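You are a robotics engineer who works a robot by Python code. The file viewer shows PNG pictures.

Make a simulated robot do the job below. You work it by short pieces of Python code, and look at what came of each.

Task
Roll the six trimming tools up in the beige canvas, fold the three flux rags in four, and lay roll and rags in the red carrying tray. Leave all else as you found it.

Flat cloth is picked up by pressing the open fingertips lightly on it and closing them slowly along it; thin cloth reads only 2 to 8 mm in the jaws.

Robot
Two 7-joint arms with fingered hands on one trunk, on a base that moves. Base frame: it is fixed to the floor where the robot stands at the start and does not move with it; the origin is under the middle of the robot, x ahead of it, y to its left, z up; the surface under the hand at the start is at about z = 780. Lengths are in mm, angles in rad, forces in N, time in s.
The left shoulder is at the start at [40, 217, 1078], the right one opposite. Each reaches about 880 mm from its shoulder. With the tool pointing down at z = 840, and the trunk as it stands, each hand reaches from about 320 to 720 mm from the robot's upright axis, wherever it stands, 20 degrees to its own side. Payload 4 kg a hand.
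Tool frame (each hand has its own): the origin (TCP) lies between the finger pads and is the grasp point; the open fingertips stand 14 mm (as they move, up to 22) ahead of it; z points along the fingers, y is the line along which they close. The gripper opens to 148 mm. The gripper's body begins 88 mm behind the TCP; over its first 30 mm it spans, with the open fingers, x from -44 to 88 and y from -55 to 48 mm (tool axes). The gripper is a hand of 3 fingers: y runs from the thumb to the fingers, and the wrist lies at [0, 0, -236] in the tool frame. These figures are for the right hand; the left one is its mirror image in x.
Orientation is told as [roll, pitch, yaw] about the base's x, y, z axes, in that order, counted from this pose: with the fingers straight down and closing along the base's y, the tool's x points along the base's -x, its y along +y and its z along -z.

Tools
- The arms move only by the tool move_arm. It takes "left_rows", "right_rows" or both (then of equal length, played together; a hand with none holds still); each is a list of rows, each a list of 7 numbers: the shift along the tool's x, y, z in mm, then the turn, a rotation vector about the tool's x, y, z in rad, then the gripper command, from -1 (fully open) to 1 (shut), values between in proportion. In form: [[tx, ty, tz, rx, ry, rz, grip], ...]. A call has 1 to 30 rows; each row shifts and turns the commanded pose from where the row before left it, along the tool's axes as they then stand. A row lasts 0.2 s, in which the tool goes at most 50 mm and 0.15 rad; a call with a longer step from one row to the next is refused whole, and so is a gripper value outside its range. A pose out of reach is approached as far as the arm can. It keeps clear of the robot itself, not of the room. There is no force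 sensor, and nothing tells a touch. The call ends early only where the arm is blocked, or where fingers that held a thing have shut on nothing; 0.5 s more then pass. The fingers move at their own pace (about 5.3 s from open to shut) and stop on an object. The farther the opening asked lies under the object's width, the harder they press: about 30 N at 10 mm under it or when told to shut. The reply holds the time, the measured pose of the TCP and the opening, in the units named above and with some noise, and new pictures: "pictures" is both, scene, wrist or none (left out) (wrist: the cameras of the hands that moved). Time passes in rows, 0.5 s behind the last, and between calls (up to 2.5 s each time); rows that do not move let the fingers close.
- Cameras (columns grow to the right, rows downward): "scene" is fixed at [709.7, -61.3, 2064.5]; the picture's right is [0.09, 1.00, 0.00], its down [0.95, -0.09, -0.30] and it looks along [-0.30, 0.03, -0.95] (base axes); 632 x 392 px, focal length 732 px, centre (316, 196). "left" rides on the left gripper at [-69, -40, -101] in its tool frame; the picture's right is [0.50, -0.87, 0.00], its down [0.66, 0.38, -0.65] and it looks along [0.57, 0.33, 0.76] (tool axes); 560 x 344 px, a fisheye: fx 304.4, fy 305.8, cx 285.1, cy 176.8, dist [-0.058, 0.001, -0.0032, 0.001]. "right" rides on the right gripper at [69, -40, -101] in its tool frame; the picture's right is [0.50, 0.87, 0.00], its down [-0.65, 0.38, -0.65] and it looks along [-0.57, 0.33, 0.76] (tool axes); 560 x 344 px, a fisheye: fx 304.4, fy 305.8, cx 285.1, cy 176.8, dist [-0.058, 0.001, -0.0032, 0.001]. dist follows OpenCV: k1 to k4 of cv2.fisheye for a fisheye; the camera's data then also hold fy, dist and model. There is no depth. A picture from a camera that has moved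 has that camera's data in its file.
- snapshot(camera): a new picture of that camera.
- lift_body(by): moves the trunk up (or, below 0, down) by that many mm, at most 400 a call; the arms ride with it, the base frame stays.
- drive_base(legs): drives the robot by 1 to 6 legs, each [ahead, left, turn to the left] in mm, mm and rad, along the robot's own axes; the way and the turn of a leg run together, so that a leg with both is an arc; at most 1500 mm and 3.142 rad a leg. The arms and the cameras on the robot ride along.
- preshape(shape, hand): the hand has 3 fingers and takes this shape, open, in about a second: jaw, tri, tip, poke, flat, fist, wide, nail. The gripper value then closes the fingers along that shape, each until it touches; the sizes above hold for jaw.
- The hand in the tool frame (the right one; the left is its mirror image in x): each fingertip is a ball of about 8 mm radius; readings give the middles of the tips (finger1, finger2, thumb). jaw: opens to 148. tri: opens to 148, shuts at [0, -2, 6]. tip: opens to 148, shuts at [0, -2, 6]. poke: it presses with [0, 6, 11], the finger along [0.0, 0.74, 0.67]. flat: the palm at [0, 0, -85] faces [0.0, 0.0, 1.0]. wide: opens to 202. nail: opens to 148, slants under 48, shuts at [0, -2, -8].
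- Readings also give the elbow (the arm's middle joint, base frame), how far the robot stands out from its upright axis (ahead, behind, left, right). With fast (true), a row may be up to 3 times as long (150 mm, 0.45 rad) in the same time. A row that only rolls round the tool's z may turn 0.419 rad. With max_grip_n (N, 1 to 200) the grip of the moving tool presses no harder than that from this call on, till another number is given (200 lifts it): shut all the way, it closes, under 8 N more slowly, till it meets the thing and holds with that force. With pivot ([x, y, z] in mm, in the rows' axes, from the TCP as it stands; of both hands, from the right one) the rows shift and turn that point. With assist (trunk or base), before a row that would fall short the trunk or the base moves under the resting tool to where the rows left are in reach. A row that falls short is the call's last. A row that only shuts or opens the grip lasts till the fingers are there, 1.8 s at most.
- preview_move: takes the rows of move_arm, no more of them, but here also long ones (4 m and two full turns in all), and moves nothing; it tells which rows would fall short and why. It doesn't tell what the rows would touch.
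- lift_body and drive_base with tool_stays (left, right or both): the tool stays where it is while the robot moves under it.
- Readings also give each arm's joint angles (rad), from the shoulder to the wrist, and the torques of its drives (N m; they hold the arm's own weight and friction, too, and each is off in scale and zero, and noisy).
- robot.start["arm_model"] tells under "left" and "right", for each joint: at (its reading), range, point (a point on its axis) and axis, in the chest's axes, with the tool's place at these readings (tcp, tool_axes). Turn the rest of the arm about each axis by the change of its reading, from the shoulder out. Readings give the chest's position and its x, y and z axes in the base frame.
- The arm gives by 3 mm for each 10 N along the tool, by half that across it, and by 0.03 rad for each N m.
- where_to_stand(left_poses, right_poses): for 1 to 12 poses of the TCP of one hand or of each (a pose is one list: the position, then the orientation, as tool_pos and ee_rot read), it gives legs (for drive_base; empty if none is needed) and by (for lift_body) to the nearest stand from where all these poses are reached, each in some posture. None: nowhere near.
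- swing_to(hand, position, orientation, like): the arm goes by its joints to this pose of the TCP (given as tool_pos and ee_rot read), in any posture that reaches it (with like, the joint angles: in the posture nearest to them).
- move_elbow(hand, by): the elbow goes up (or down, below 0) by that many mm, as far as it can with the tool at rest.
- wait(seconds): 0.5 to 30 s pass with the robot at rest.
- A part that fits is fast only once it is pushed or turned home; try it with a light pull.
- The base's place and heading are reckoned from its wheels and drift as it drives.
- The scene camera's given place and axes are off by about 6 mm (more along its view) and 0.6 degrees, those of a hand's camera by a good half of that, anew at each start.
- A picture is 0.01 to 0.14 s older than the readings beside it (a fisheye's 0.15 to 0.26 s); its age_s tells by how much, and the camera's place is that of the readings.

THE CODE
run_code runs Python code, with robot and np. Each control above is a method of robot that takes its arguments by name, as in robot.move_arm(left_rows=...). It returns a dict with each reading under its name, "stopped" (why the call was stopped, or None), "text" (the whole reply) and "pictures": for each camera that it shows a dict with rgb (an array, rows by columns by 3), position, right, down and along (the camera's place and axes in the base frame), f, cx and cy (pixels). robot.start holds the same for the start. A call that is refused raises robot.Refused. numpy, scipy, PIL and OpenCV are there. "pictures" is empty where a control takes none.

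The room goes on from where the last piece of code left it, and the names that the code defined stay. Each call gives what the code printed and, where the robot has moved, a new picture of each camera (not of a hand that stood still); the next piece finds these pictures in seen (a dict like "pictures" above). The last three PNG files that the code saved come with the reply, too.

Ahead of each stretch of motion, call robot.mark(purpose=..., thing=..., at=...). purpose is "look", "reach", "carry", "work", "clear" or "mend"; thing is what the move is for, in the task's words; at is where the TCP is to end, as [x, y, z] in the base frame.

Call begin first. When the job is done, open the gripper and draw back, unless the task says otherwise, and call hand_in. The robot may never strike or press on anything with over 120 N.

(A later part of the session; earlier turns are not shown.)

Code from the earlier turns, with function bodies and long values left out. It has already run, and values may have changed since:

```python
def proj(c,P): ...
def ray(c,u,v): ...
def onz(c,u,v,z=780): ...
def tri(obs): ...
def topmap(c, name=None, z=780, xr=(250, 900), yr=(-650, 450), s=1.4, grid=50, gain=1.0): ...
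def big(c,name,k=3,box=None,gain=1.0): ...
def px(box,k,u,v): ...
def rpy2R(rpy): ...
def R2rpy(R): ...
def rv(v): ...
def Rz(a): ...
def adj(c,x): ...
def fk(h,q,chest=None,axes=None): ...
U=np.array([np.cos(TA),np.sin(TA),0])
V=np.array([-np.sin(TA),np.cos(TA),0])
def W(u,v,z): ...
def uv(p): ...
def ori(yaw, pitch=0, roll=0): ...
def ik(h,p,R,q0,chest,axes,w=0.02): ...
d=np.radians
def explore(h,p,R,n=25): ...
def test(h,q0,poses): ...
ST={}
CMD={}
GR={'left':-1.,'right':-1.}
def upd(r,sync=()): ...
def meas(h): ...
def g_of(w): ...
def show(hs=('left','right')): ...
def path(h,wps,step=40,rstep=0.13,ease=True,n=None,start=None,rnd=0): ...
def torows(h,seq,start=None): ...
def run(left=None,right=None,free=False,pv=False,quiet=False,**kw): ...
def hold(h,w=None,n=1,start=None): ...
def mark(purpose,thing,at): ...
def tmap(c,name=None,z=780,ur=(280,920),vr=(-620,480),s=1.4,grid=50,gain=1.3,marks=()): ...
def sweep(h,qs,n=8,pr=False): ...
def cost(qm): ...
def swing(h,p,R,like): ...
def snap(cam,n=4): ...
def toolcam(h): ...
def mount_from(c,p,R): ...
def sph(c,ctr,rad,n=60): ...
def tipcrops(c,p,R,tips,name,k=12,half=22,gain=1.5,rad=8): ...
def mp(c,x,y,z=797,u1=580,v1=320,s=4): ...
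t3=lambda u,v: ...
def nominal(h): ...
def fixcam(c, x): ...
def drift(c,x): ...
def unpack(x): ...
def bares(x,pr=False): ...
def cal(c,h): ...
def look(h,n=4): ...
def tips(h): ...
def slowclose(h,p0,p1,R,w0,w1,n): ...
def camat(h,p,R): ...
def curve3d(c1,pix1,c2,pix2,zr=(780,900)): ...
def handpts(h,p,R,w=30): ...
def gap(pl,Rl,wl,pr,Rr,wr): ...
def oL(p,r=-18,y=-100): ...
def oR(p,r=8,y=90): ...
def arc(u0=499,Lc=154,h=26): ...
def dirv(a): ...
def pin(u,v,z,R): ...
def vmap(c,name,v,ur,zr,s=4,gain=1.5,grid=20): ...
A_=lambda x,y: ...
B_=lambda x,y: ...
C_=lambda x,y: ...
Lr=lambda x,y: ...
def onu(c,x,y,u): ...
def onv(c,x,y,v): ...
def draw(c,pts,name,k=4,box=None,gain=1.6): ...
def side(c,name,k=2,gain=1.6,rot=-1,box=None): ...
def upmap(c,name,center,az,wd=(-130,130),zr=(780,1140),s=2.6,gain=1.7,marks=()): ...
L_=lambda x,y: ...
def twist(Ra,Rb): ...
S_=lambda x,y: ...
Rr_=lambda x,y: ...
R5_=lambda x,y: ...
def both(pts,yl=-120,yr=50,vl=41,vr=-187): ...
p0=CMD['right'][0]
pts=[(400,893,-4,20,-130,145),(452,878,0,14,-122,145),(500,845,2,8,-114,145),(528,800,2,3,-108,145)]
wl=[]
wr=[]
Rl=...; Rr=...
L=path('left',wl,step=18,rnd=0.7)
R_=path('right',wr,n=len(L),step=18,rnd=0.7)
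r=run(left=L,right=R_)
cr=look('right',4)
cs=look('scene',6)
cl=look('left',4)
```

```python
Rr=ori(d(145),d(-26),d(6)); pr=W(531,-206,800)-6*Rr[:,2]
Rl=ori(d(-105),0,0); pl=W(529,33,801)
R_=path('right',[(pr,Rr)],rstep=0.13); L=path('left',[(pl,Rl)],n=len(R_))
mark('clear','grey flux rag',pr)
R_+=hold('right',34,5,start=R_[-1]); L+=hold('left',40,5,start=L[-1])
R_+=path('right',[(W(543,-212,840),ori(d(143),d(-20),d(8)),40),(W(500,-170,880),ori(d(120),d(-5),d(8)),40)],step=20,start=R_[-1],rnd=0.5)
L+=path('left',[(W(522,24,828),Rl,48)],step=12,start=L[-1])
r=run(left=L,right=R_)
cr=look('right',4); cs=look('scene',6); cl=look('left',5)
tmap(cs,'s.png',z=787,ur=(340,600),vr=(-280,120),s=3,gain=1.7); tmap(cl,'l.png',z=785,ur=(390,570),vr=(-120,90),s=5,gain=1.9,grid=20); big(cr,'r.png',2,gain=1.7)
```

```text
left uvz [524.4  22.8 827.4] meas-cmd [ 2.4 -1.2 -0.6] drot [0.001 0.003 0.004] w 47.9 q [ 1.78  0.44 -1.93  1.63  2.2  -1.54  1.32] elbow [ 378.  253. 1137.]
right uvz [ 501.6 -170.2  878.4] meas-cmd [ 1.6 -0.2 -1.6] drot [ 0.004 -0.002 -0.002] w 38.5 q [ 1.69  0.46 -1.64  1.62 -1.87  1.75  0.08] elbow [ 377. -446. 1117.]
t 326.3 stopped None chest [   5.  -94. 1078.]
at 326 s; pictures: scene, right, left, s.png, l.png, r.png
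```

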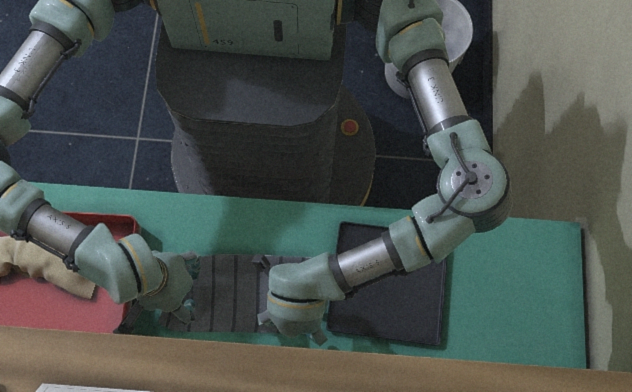

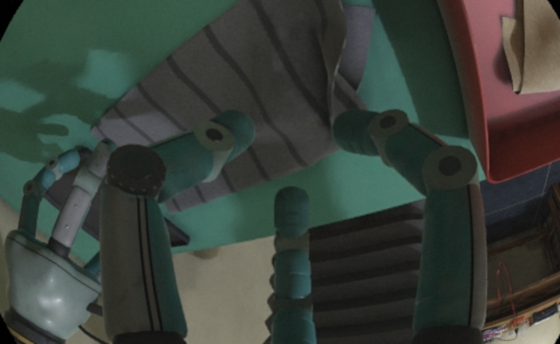

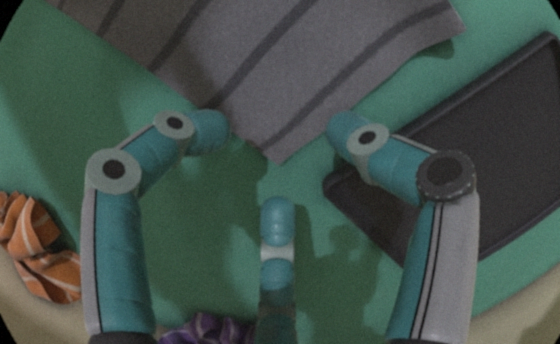

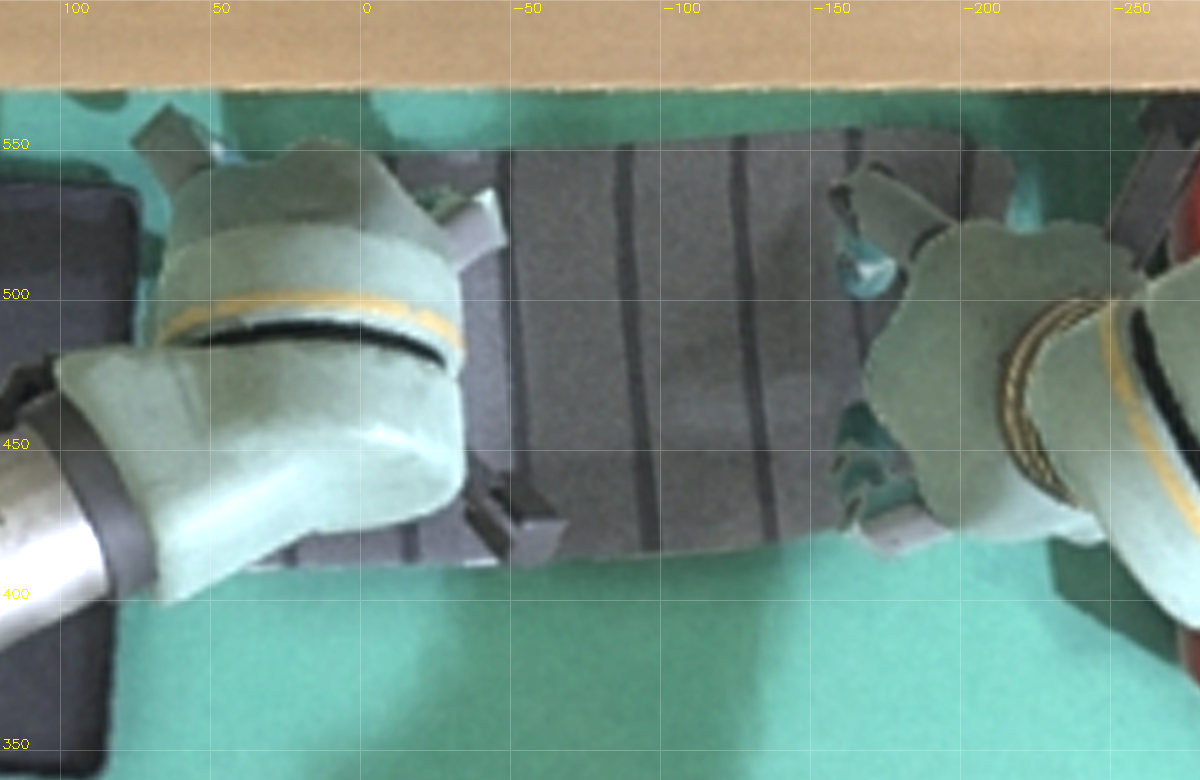

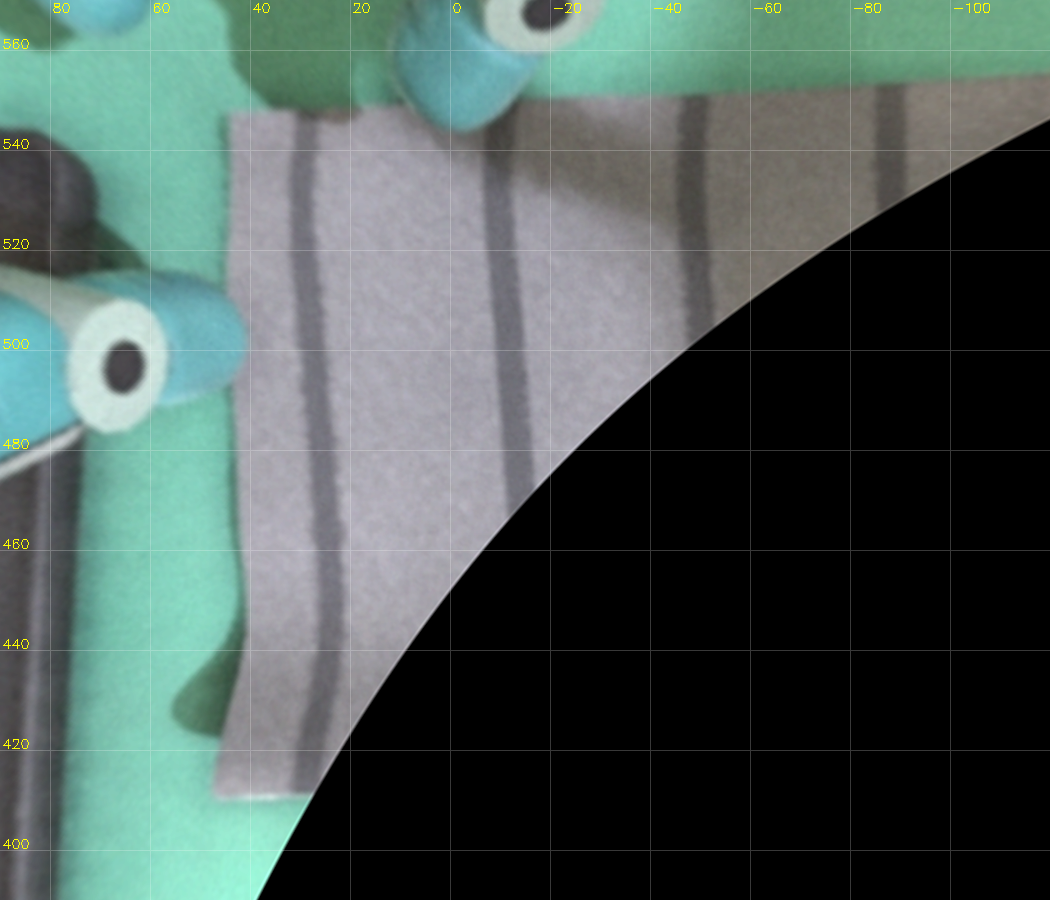

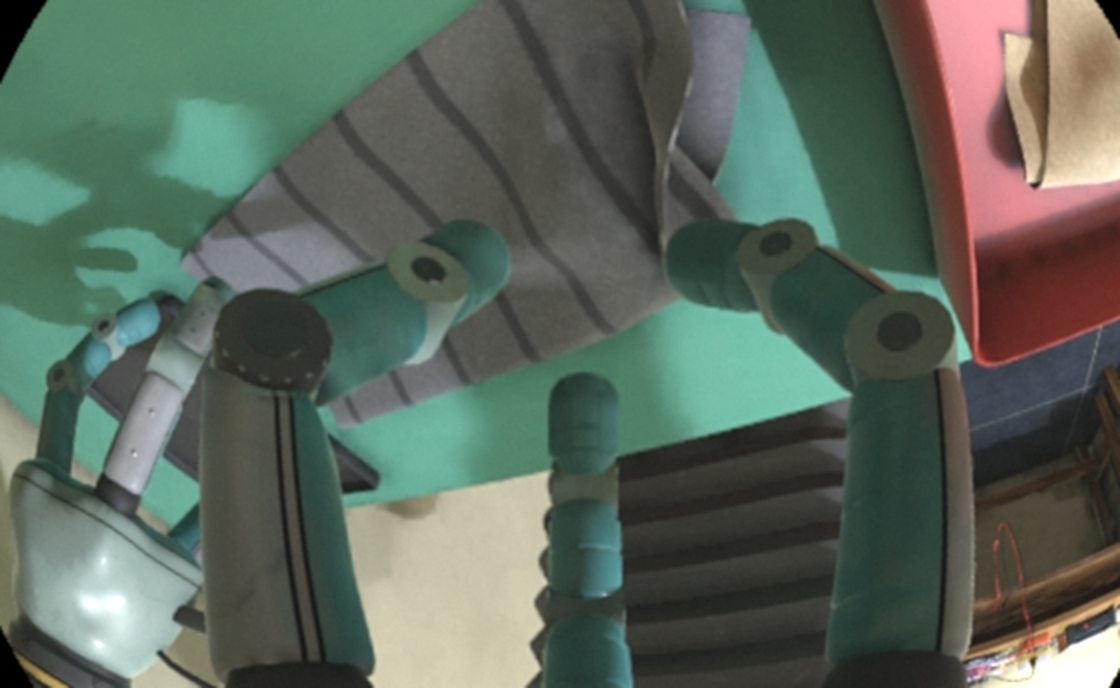

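```python
Rl=ori(d(-150),d(8),d(-66)); pl=W(465,175,905)
Rr=ori(d(90),0,0); pa=W(413,27,796.5)
L=path('left',[(W(515,60,860),ori(d(-118),d(2),d(-18)),56),(pl,Rl,56)],step=25,rnd=0.8)
R_=path('right',[(W(450,-80,870),ori(d(100),d(-2),d(4)),40),(W(415,20,835),Rr,40),(W(413,27,815),Rr,40)],n=len(L)+3,rnd=0.6)
n=len(R_); print([gap(L[min(i,len(L)-1)][0],L[min(i,len(L)-1)][1],56,R_[i][0],R_[i][1],40)[0] for i in range(n)])
test('left',ST['left_joint angles'],[('a',pl,Rl)])
r=run(left=L,right=R_,pv=True)
```

```text
[np.float64(93.9), np.float64(103.4), np.float64(105.8), np.float64(112.3), np.float64(117.3), np.float64(118.6), np.float64(117.3), np.float64(114.7), np.float64(113.2), np.float64(113.5), np.float64(113.7), np.float64(104.2), np.float64(90.2), np.float64(79.6), np.float64(77.4)]
a                      [ 0.96  1.25 -1.02  1.67  2.85 -1.28 -0.54] err 0.0 0.001 elbow [ 163.  461. 1011.] wrist [ 432.  388. 1000.]
15 rows; every row is in reach
left fingertips at the last pose, as now bent (base frame): [[471.0, 80.0, 926.0], [520.0, 90.0, 904.0], [475.0, 103.0, 876.0]]
right fingertips at the last pose, as now bent (base frame): [[395.0, -62.0, 808.0], [403.0, -14.0, 808.0], [441.0, -45.0, 808.0]]
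at 326 s; pictures: scene
```

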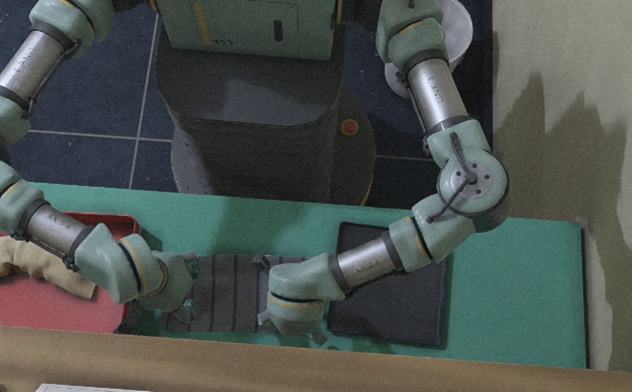

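```python
Rl=ori(d(-150),d(2),d(-58)); pl=W(490,132,900)
test('left',ST['left_joint angles'],[('a',pl,Rl)])
L=path('left',[(W(518,60,860),ori(d(-118),d(1),d(-18)),56),(pl,Rl,56)],step=25,rnd=0.8)
R_=path('right',[(W(450,-80,870),ori(d(100),d(-2),d(4)),40),(W(415,20,835),Rr,40),(W(413,27,817),Rr,40)],n=len(L)+3,rnd=0.6)
n=len(R_); gs=[gap(L[min(i,len(L)-1)][0],L[min(i,len(L)-1)][1],56,R_[i][0],R_[i][1],40)[0] for i in range(n)]; print(min(gs))
mark('reach','folded corner of the grey flux rag',pa)
if min(gs)>25:
    r=run(left=L,right=R_)
    cr0=cr
    cr=look('right',5); big(cr,'r.png',2,gain=1.8)
    tmap(cr,'m.png',z=790,ur=(370,560),vr=(-80,100),s=5,gain=1.9,grid=20)
```

```text
a                      [ 1.22  1.1  -1.24  1.61  2.73 -1.35 -0.37] err 0.0 0.0 elbow [ 222.  435. 1023.] wrist [ 482.  332. 1025.]
46.9
left uvz [491.5 131.3 899.1] meas-cmd [ 1.5 -0.7 -0.9] drot [-0.001  0.001  0.004] w 56.0 q [ 1.24  1.12 -1.26  1.64  2.73 -1.32 -0.37] elbow [ 220.  438. 1026.]
right uvz [413.7  26.3 816.1] meas-cmd [ 0.7 -0.7 -0.9] drot [0.005 0.004 0.001] w 38.5 q [ 1.58 -0.07 -1.66  1.58 -2.11  1.78  1.09] elbow [ 401. -255. 1079.]
t 330.5 stopped None chest [   5.  -91. 1078.]
at 331 s; pictures: scene, right, left, r.png, m.png
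```

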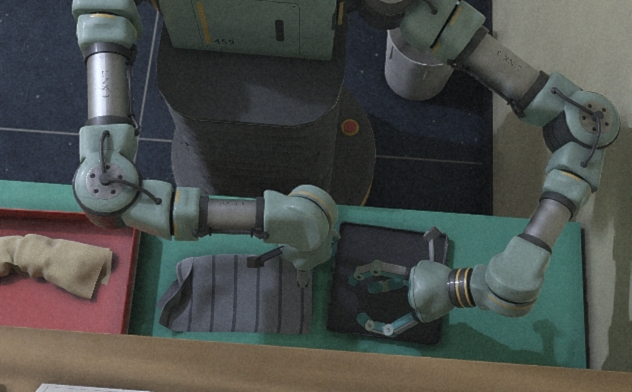

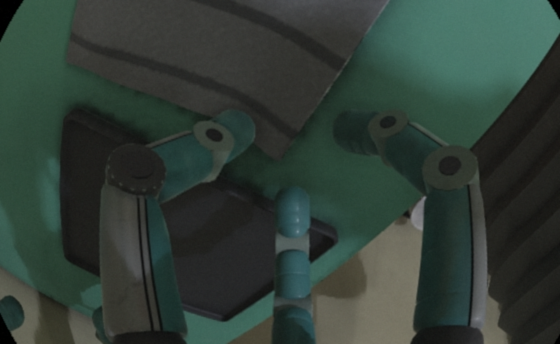

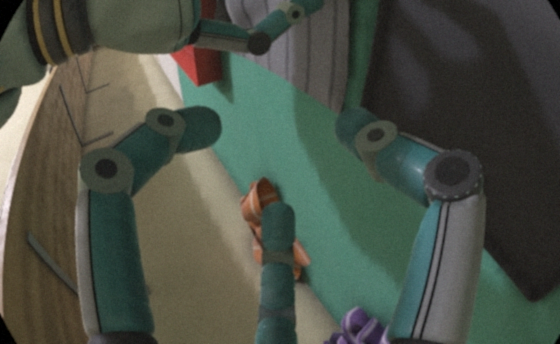

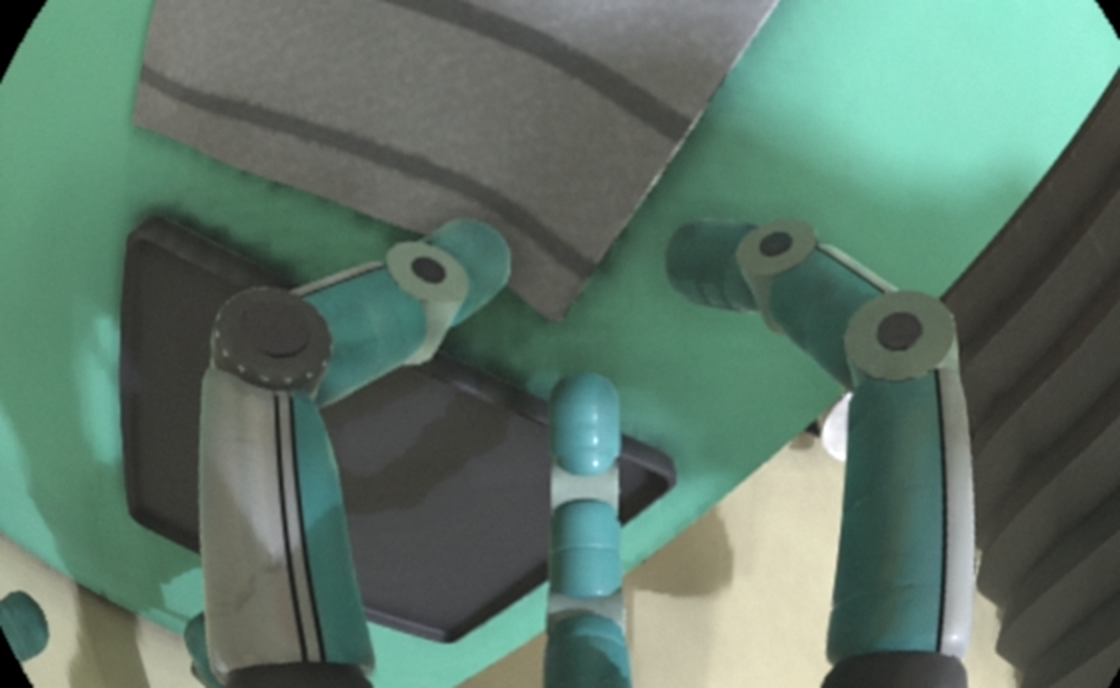

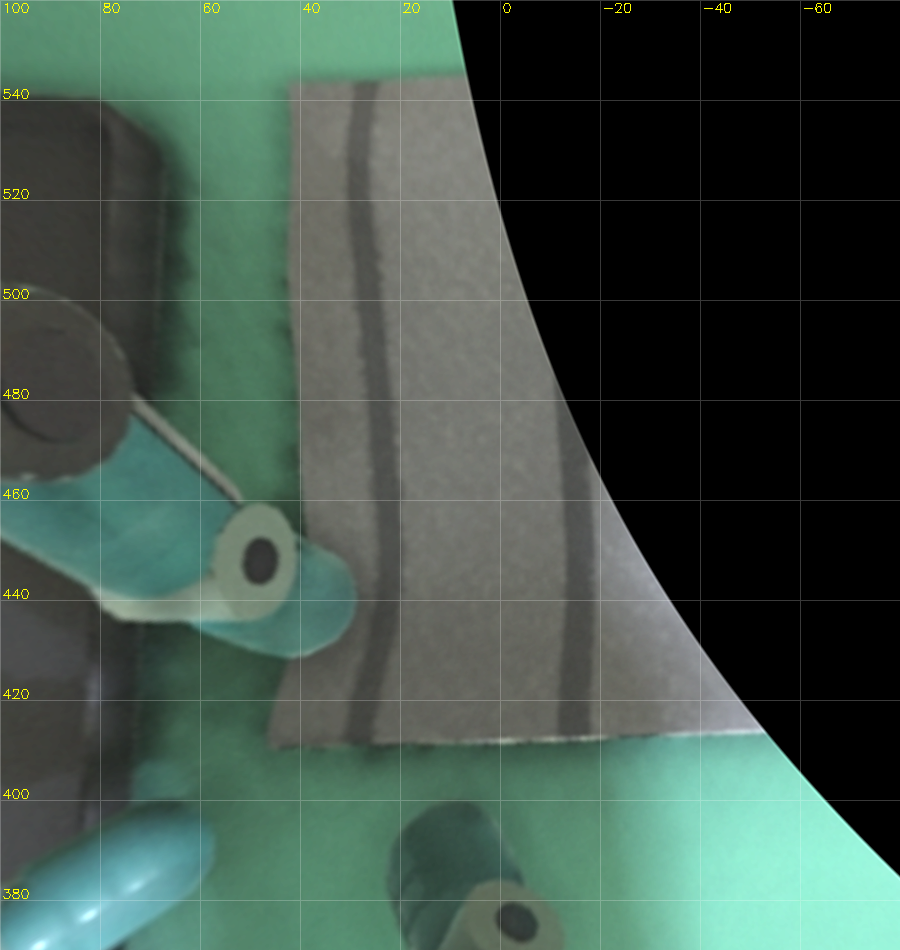

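```python
pa=W(413,26,798.2); pb=W(418,26,796.8)
r=run(right=path('right',[(pa,Rr,40)],step=9),quiet=True)
r=run(right=slowclose('right',pa,pb,Rr,40,0,8)+[(pb,Rr,1.0)],max_grip_n=20)
print(ST['right_fingertips'])
cr=look('right',3); big(cr,'r0.png',2,gain=1.8)
if ST['right_grip_width']>8 and not r['stopped']:
    Rr2=ori(d(90),d(3),d(32))
    mark('work','fold the grey flux rag again',W(480,-20,1005))
    R_=path('right',[(W(432,20,860),ori(d(90),d(1),d(10))),(W(465,-5,950),ori(d(90),d(2),d(24))),(W(480,-20,1005),Rr2)],step=22,rnd=0.8)
    r=run(right=R_)
    print(ST['right_fingertips'])
```

```text
right uvz [418.6  25.5 795.8] meas-cmd [ 0.6 -0.5 -1. ] drot [0.005 0.004 0.001] w 16.2 q [ 1.55 -0.08 -1.68  1.55 -2.13  1.75  1.09] elbow [ 401. -255. 1066.]
t 334.4 stopped None chest [   4.  -91. 1078.]
[[5.9, 3.6, 0.2], [-3.9, 3.6, 1.6], [0.3, -11.3, 3.3]]
right uvz [ 481.6  -20.3 1004. ] meas-cmd [ 1.6 -0.3 -1. ] drot [0.001 0.004 0.002] w 14.8 q [ 1.64  0.32 -1.24  1.7  -1.9   1.61  0.94] elbow [ 393. -400. 1111.]
t 337.4 stopped None chest [   5.  -92. 1078.]
[[5.5, 4.0, 2.0], [-3.8, 4.6, 1.9], [0.1, -11.8, 3.7]]
at 337 s; pictures: scene, right, r0.png
```

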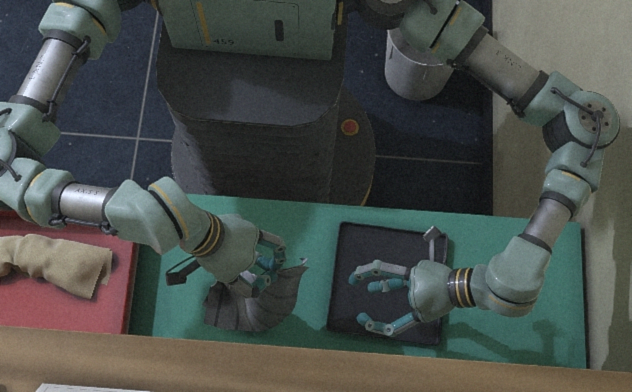

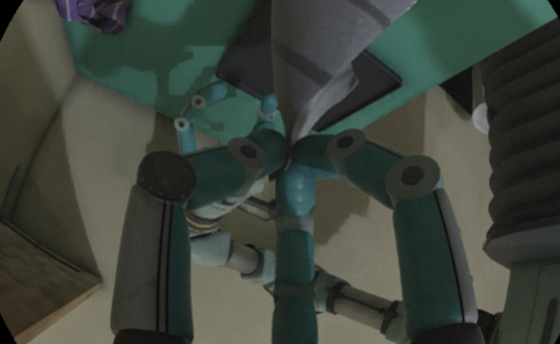

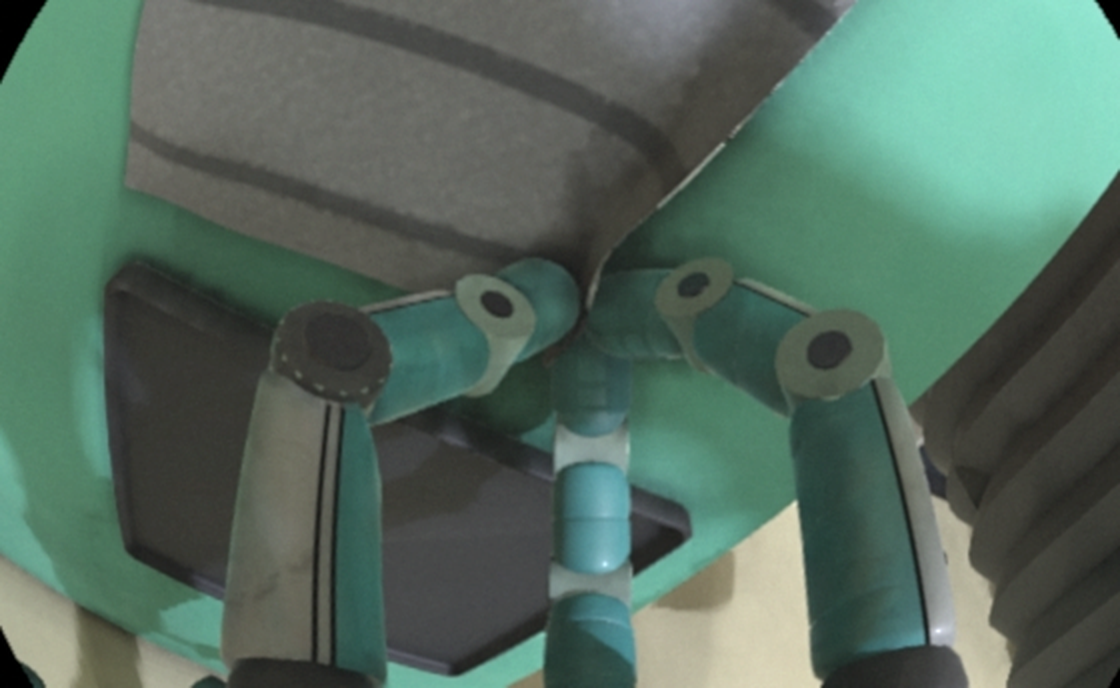

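```python
cs=look('scene',6); cl=look('left',6)
side(cl,'l.png',gain=1.8); big(cs,'s.png',6,box=(140,220,350,350),gain=1.8)
```

```text
at 338 s; pictures: l.png, s.png
```

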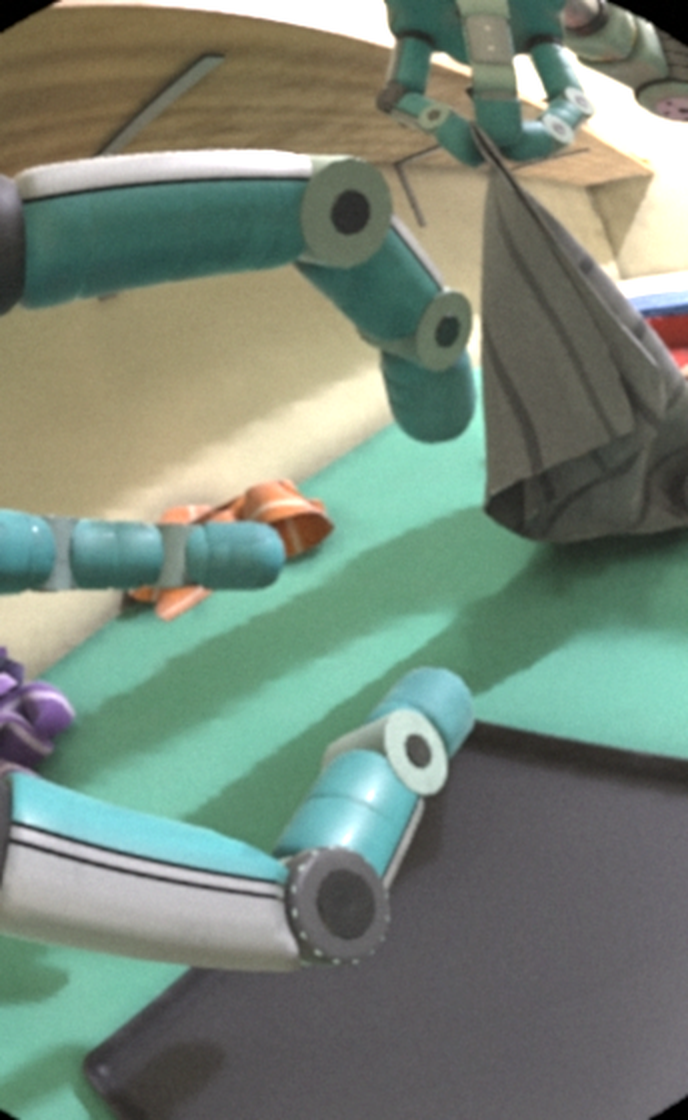

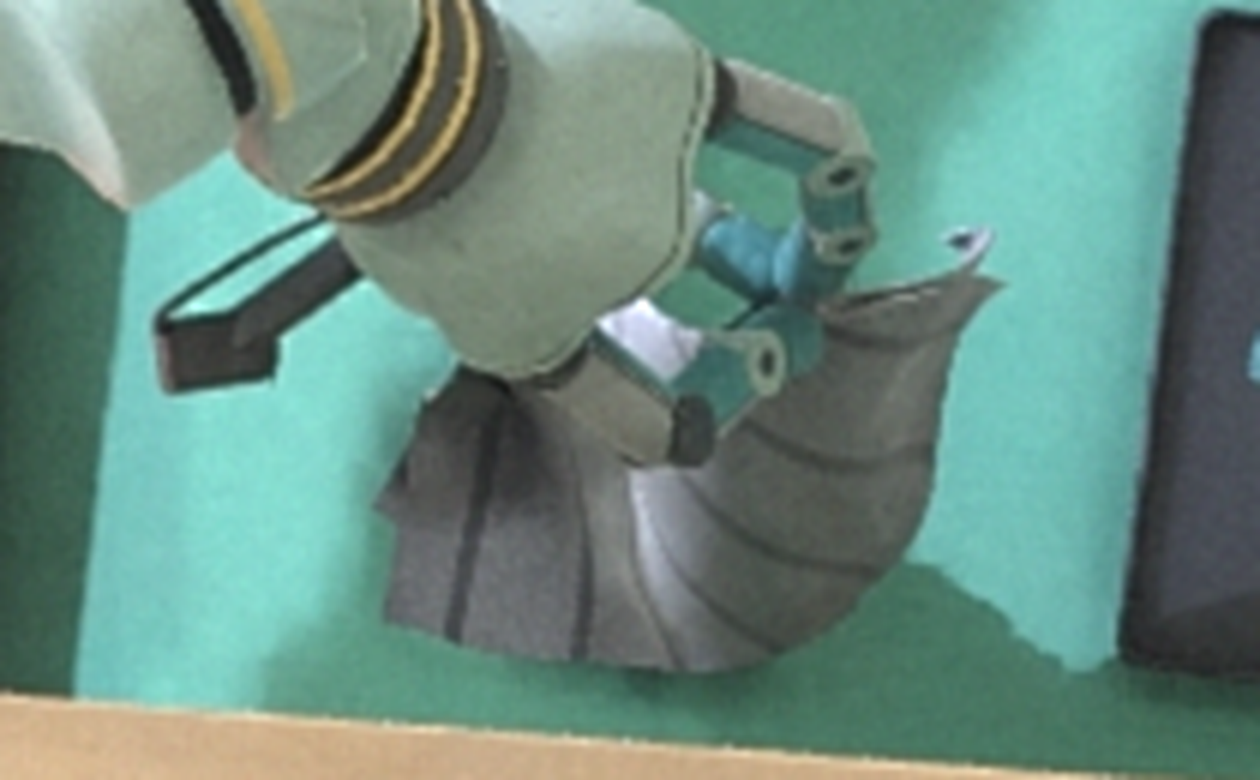

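```python
import inspect
cs=look('scene',3); cl=look('left',3); cr=look('right',3)
big(cs,'s.png',2); side(cl,'l.png'); big(cr,'r.png',2)
show()
```

```text
left uvz [491.5 131.6 898.9] meas-cmd [ 1.5 -0.4 -1.1] drot [-0.001  0.001  0.004] w 56.0 q [ 1.24  1.12 -1.26  1.64  2.73 -1.32 -0.37] elbow [ 220.  438. 1026.]
right uvz [ 481.6  -20.3 1004. ] meas-cmd [ 1.6 -0.3 -1. ] drot [0.001 0.004 0.002] w 14.8 q [ 1.64  0.32 -1.24  1.7  -1.9   1.61  0.94] elbow [ 393. -400. 1111.]
t 337.4 stopped None chest [   5.  -92. 1078.]
at 338 s; pictures: s.png, l.png, r.png
```

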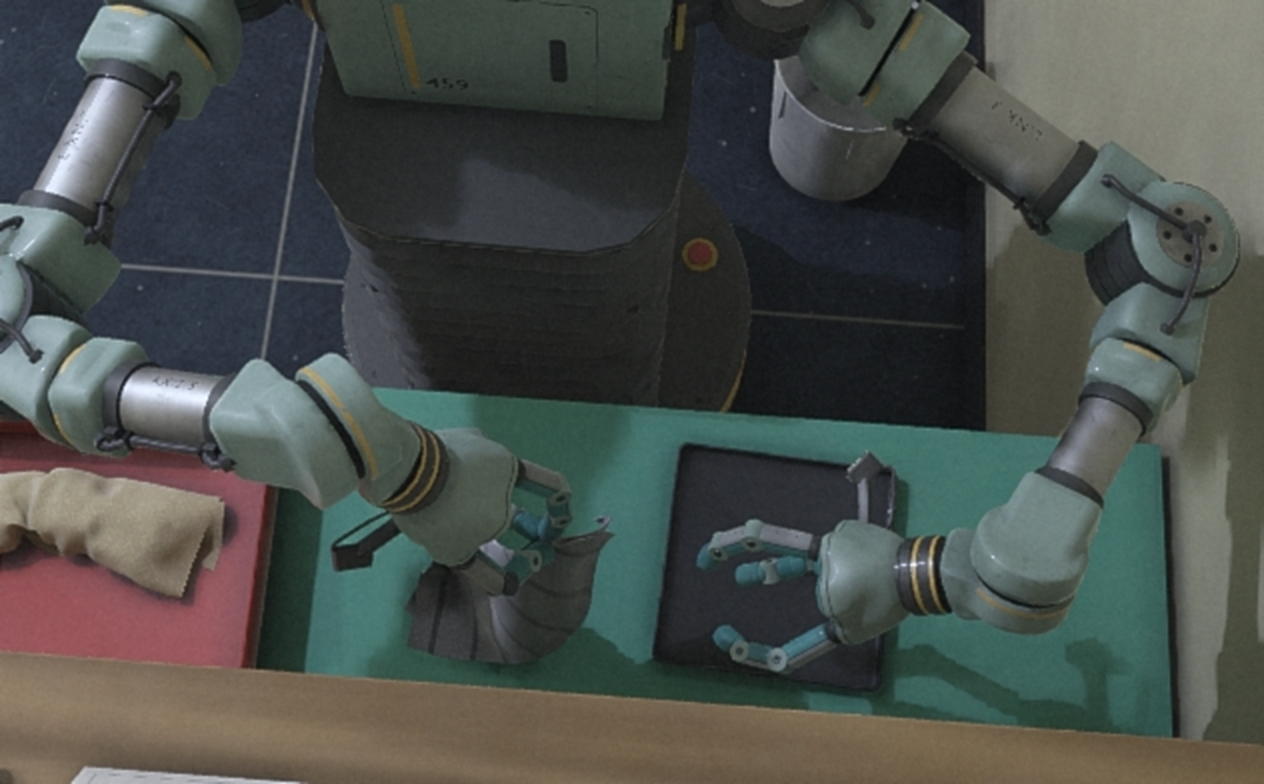

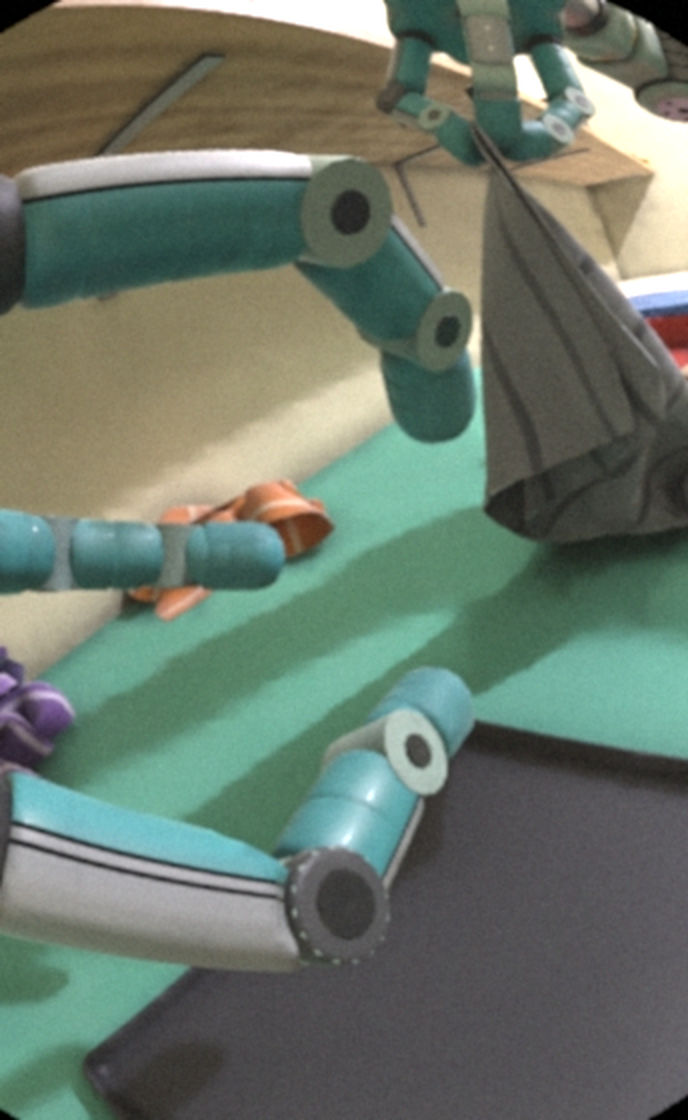

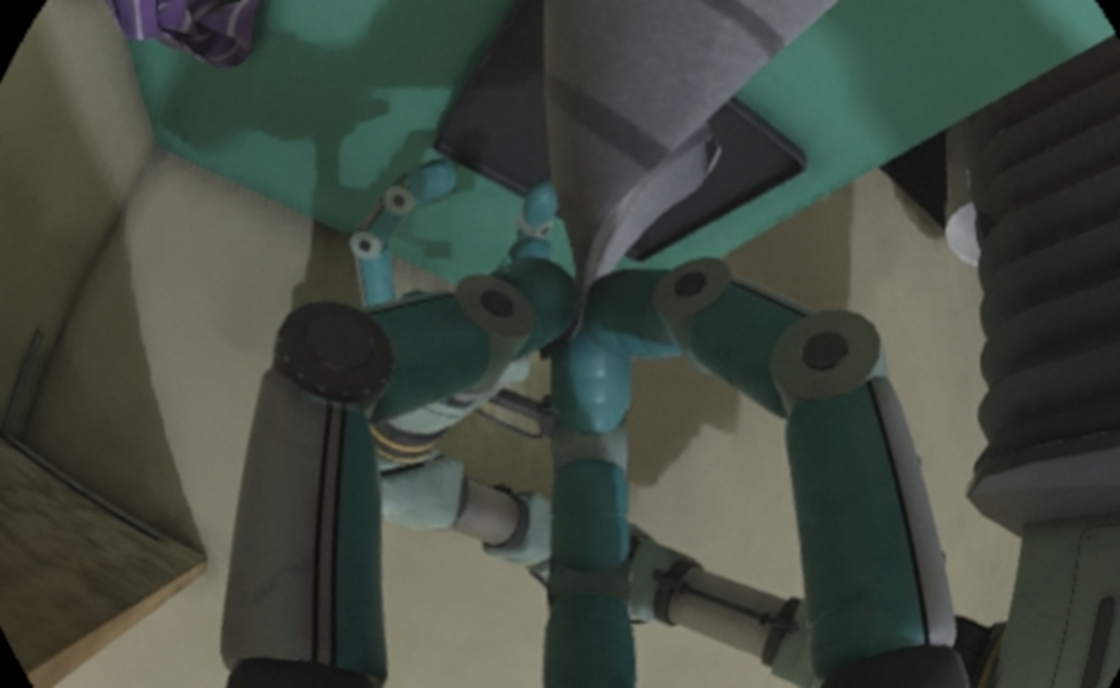

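```python
cs=look('scene',8); cl=look('left',8); cr=look('right',8)
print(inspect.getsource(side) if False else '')
big(cs,'s.png',10,box=(250,230,340,310),gain=1.8)
big(cl,'l.png',6,box=(60,0,300,130),gain=1.8)
big(cr,'r.png',8,box=(260,10,400,150),gain=1.8)
```

```text
at 338 s; pictures: s.png, l.png, r.png
```

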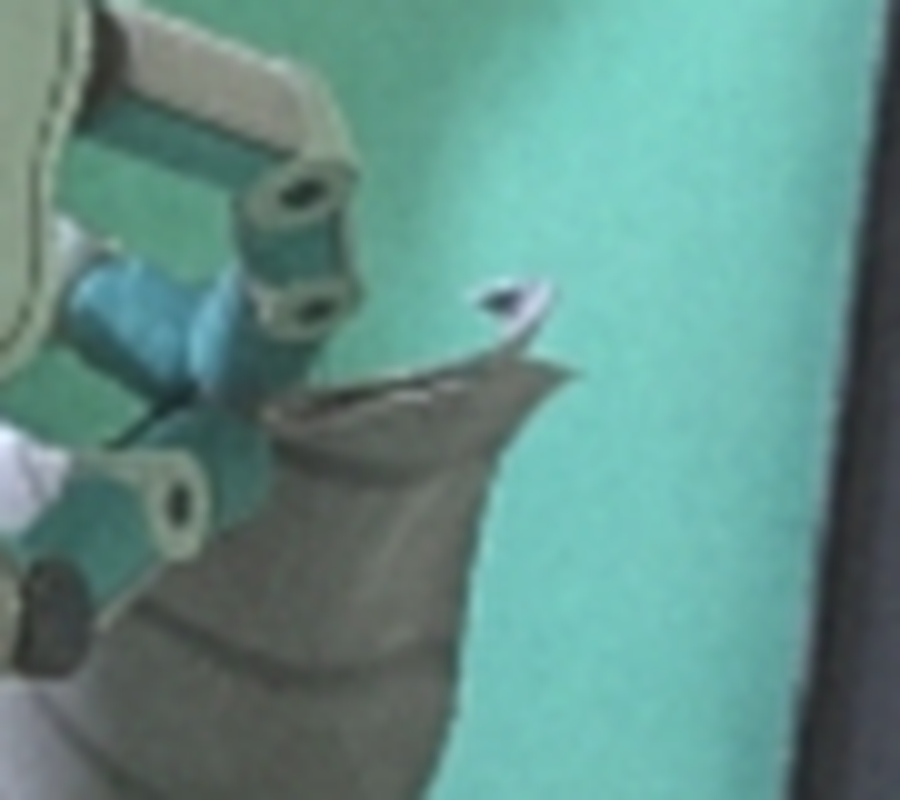

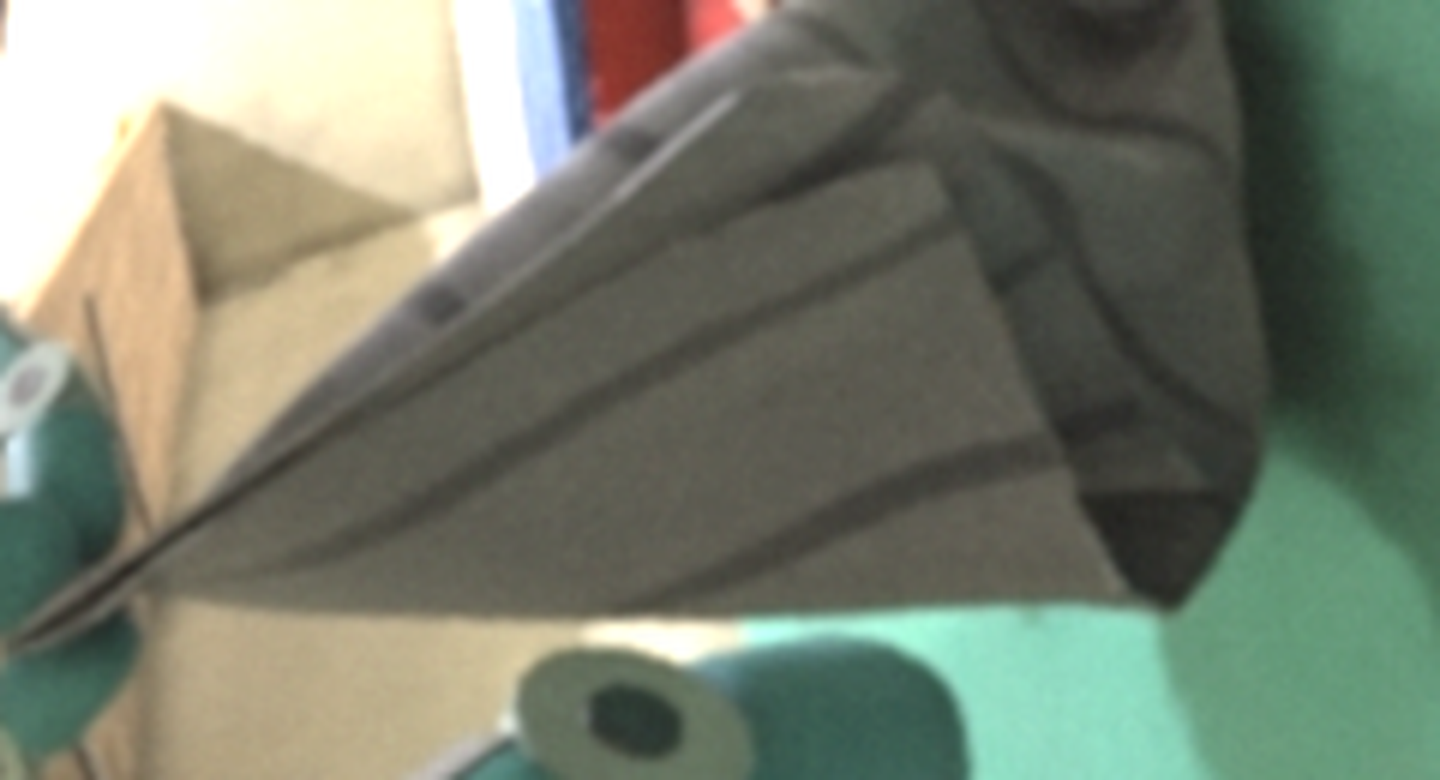

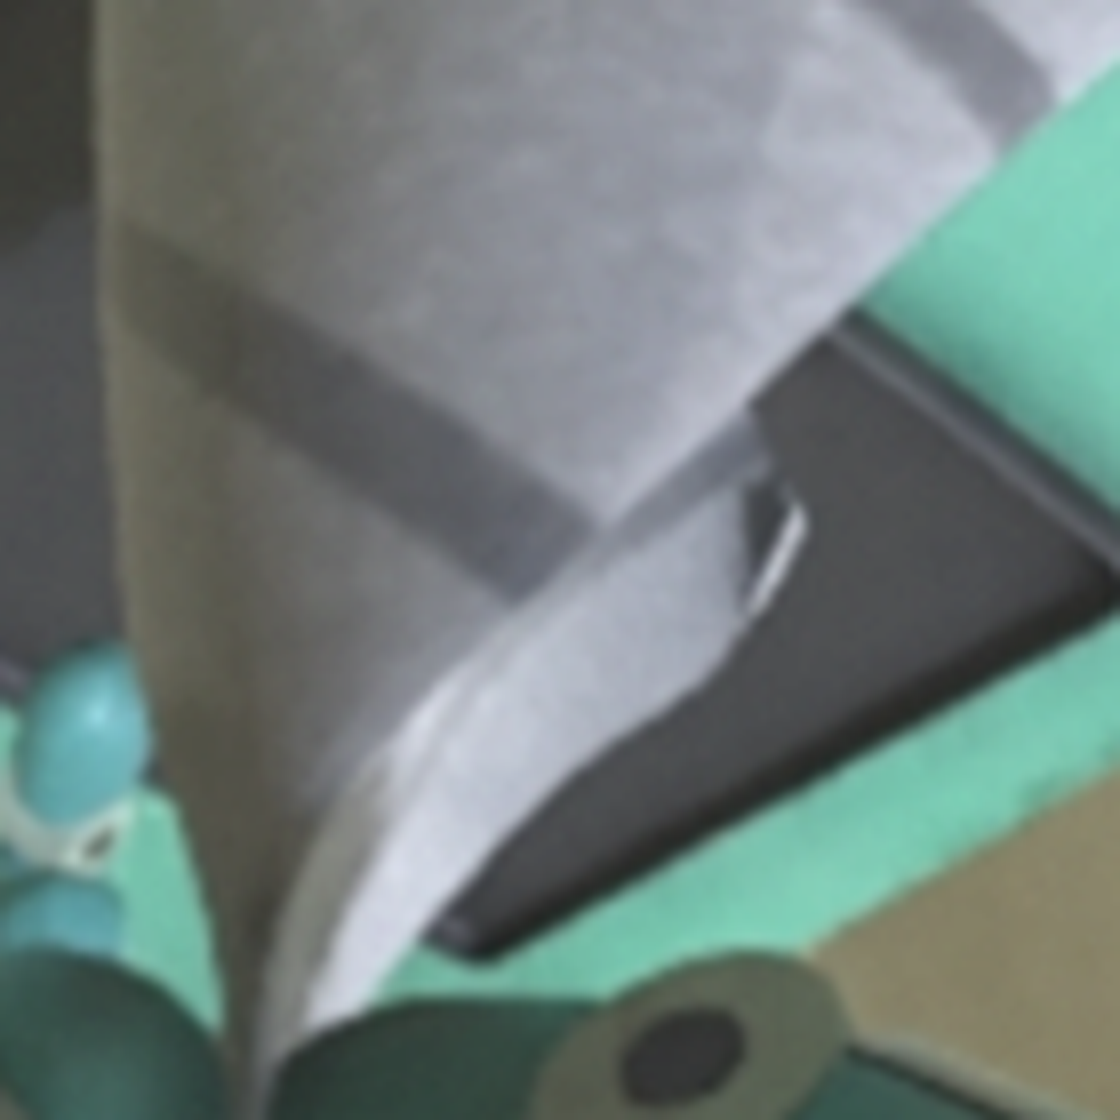

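```python
S=lambda x,y:(cs,250+x/10-0.5,230+y/10-0.5)
L=lambda x,y:(cl,60+x/6-0.5,0+y/6-0.5)
Rr_=lambda x,y:(cr,260+x/8-0.5,10+y/8-0.5)
def T(name,*o):
    r=tri(list(o)); print(name,r); return r
a=T('top corner',S(585,375),L(930,160))
b=T('dogear tip',S(470,297),L(745,85))
b2=T('dogear tip',Rr_(805,515),L(740,90))
b3=T('dogear 2',S(555,285),L(620,195))
b4=T('dogear 2',Rr_(752,612),L(620,195))
c=T('stripe1 hem bottom',Rr_(760,440),L(915,85))
c=T('stripe2 hem top',S(460,650),L(1060,455))
```

```text
top corner (array([451.23062176, -37.61139784, 887.84787594]), [0.33743226823739575, 0.33743226823725214])
dogear tip (array([439.50466987, -55.44778602, 902.14127936]), [0.03146736799985176, 0.03146736799978768])
dogear tip (array([440.0711273 , -60.77839321, 901.60288435]), [0.031743763224986704, 0.03174376322495912])
dogear 2 (array([445.36229394, -41.5764333 , 920.43224736]), [2.3324763177874606, 2.3324763177875982])
dogear 2 (array([446.42006976, -63.16705283, 917.39988294]), [2.6749024730318016, 2.6749024730318824])
stripe1 hem bottom (array([443.11901543, -50.32957706, 884.37094348]), [0.394245696212478, 0.39424569621238825])
stripe2 hem top (array([492.66374694, -61.17866821, 869.20357086]), [1.7202281822125771, 1.7202281822127843])
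at 338 s; pictures: none, as the robot has not moved
```

```python
for n_,p in [('top',a[0]),('dog',b2[0]),('s1',[443.1,-50.3,884.4]),('s2',[492.7,-61.2,869.2])]: print(n_,np.round(uv(np.array(p)),1))
print([ (j['range']) for j in robot.start['arm_model']['left']['joints']] if 'joints' in robot.start['arm_model']['left'] else robot.start['arm_model']['left'])
print(Rz)
import inspect
try: print(Rz(0.5))
except Exception as e: print(e)
print(CMD['left'], GR)
print(ST.keys() if hasattr(ST,'keys') else type(ST))
```

```text
top [451.4  35.7 887.8]
dog [444.1  11.  901.6]
s1 [445.4  21.8 884.4]
s2 [496.1  19.1 869.2]
{'at': [1.51076, -0.41748, 1.12434, 1.45997, -0.38746, -2.61468, 1.63415], 'range': [[-1.15192, 2.96706], [-0.40143, 2.56563], [-2.56563, 2.56563], [0.03491, 2.51327], [-2.86234, 2.86234], [-2.86234, 2.86234], [-3.00197, 3.00197]], 'point': [[34.7, 147.0, 0.9], [34.7, 217.2, 0.9], [134.7, 172.7, -4.6], [379.7, 93.8, -5.1], [449.0, 147.8, 27.8], [541.1, 294.2, 103.9], [541.4, 294.3, 48.9]], 'axis': [[0.0, -1.0, 0.0006], [0.055, 0.0006, 0.9985], [-0.9127, 0.4055, 0.0501], [-0.1252, -0.3942, 0.9104], [-0.4876, -0.7748, -0.4025], [-0.0616, -0.8653, 0.4975], [-0.0049, -0.0028, 1.0]], 'slides': [False, False, False, False, False, False, False], 'tcp': [542.3, 294.8, -131.8], 'tool_axes': [[-1.0, 0.005, -0.0049], [0.005, 1.0, 0.0028], [0.0049, 0.0028, -1.0]]}
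<function Rz at 0x7f6d317360c0>
[[ 0.87758256 -0.47942554  0.        ]
 [ 0.47942554  0.87758256  0.        ]
 [ 0.          0.          1.        ]]
(array([504.87485868,  51.2384336 , 900.        ]), array([[ 0.90103569,  0.42151873, -0.10225779],
       [ 0.14718794, -0.51890728, -0.8420635 ],
       [-0.40800785,  0.74367815, -0.52959645]])) {'left': 0.2432432432432432, 'right': 1.0}
dict_keys(['stopped', 'clock', 'left_tool_pos', 'left_ee_rot', 'left_grip_width', 'left_shape', 'left_fingertips', 'left_joint angles', 'left_joint torques', 'left_elbow', 'right_tool_pos', 'right_ee_rot', 'right_grip_width', 'right_shape', 'right_fingertips', 'right_joint angles', 'right_joint torques', 'right_elbow', 'trunk travel left (down, up)', 'robot x, y, heading', 'stands out', 'chest position', 'chest axes', 'arm_model', "left joints allow a turn about the tool's z of", "right joints allow a turn about the tool's z of", 'stopped in row 3 (left hand)', 'stopped in row 2 (left hand)', 'stopped in row 12 (right hand)', 'stopped in row 10 (right hand)', 'stopped in row 8 (right hand)'])
at 338 s; pictures: none, as the robot has not moved
```

```python
R0=ori(d(-150),d(2),d(-58))
Rl=Rz(d(50))@ori(d(-150),d(0),d(-60))
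z=Rl[:,2]; print('z',np.round([z@U,z@V,z[2]],2))
P=W(460,22,892)
for nm,t in [('f1',[0.866,0.5,0]),('f2',[-0.866,0.5,0]),('th',[0,-1,0])]:
    for ww in (64,):
        q=P+Rl@(np.array(t)*(ww/2+8)+[0,0,6]); print(nm,np.round(uv(q),0))
print(gap(P,Rl,64,*CMD['right'],10))
pre=P-55*z
print(uv(pre))
rows=path('left',[(pre,Rl,64)],step=30)
print(len(rows))
r=robot.preview_move(left_rows=[list(map(float,x)) for x in rows]); print(r['text'][:900])
```

```text
z [-0.16 -0.3  -0.94]
f1 [441. -13. 900.]
f2 [438.  54. 879.]
th [498.  20. 880.]
(np.float64(7.9), (np.int64(21), np.int64(14)))
[468.86986507  38.4280618  943.73436265]
18
Traceback (most recent call last):
  File "code141", line 13, in <module>
    r=robot.preview_move(left_rows=[list(map(float,x)) for x in rows]); print(r['text'][:900])
                                    ~~~~^^^^^^^^^^^^^^
TypeError: only length-1 arrays can be converted to Python scalars
at 338 s; pictures: none, as the robot has not moved
```

```python
print(d(50), ori(d(-150),d(2),d(-58)), CMD['left'][1], sep='\n')
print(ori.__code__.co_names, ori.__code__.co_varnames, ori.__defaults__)
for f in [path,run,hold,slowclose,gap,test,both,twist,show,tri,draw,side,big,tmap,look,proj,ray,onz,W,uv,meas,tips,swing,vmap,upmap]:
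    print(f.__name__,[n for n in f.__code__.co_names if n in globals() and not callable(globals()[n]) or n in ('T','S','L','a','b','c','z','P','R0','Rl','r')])
print(type(rows),type(rows[0]),rows[0])
```

```text
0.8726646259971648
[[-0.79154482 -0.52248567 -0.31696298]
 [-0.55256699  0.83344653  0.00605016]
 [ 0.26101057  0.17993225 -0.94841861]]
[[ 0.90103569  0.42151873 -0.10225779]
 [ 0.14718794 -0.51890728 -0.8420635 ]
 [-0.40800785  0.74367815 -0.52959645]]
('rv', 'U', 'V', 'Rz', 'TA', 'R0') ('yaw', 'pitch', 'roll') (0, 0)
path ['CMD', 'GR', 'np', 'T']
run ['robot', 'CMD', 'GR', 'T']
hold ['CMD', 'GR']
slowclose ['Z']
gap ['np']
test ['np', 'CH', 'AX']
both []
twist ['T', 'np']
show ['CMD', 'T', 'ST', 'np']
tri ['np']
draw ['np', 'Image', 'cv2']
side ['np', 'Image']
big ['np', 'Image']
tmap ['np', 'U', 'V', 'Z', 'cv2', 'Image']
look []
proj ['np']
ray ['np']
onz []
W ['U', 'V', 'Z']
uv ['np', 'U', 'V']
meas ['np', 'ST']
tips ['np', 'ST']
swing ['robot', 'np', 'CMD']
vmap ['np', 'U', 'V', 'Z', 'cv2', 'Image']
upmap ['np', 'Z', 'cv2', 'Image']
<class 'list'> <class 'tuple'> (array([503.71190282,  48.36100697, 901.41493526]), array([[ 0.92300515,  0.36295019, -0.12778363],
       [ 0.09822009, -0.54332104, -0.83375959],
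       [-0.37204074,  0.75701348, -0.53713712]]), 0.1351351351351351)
at 338 s; pictures: none, as the robot has not moved
```

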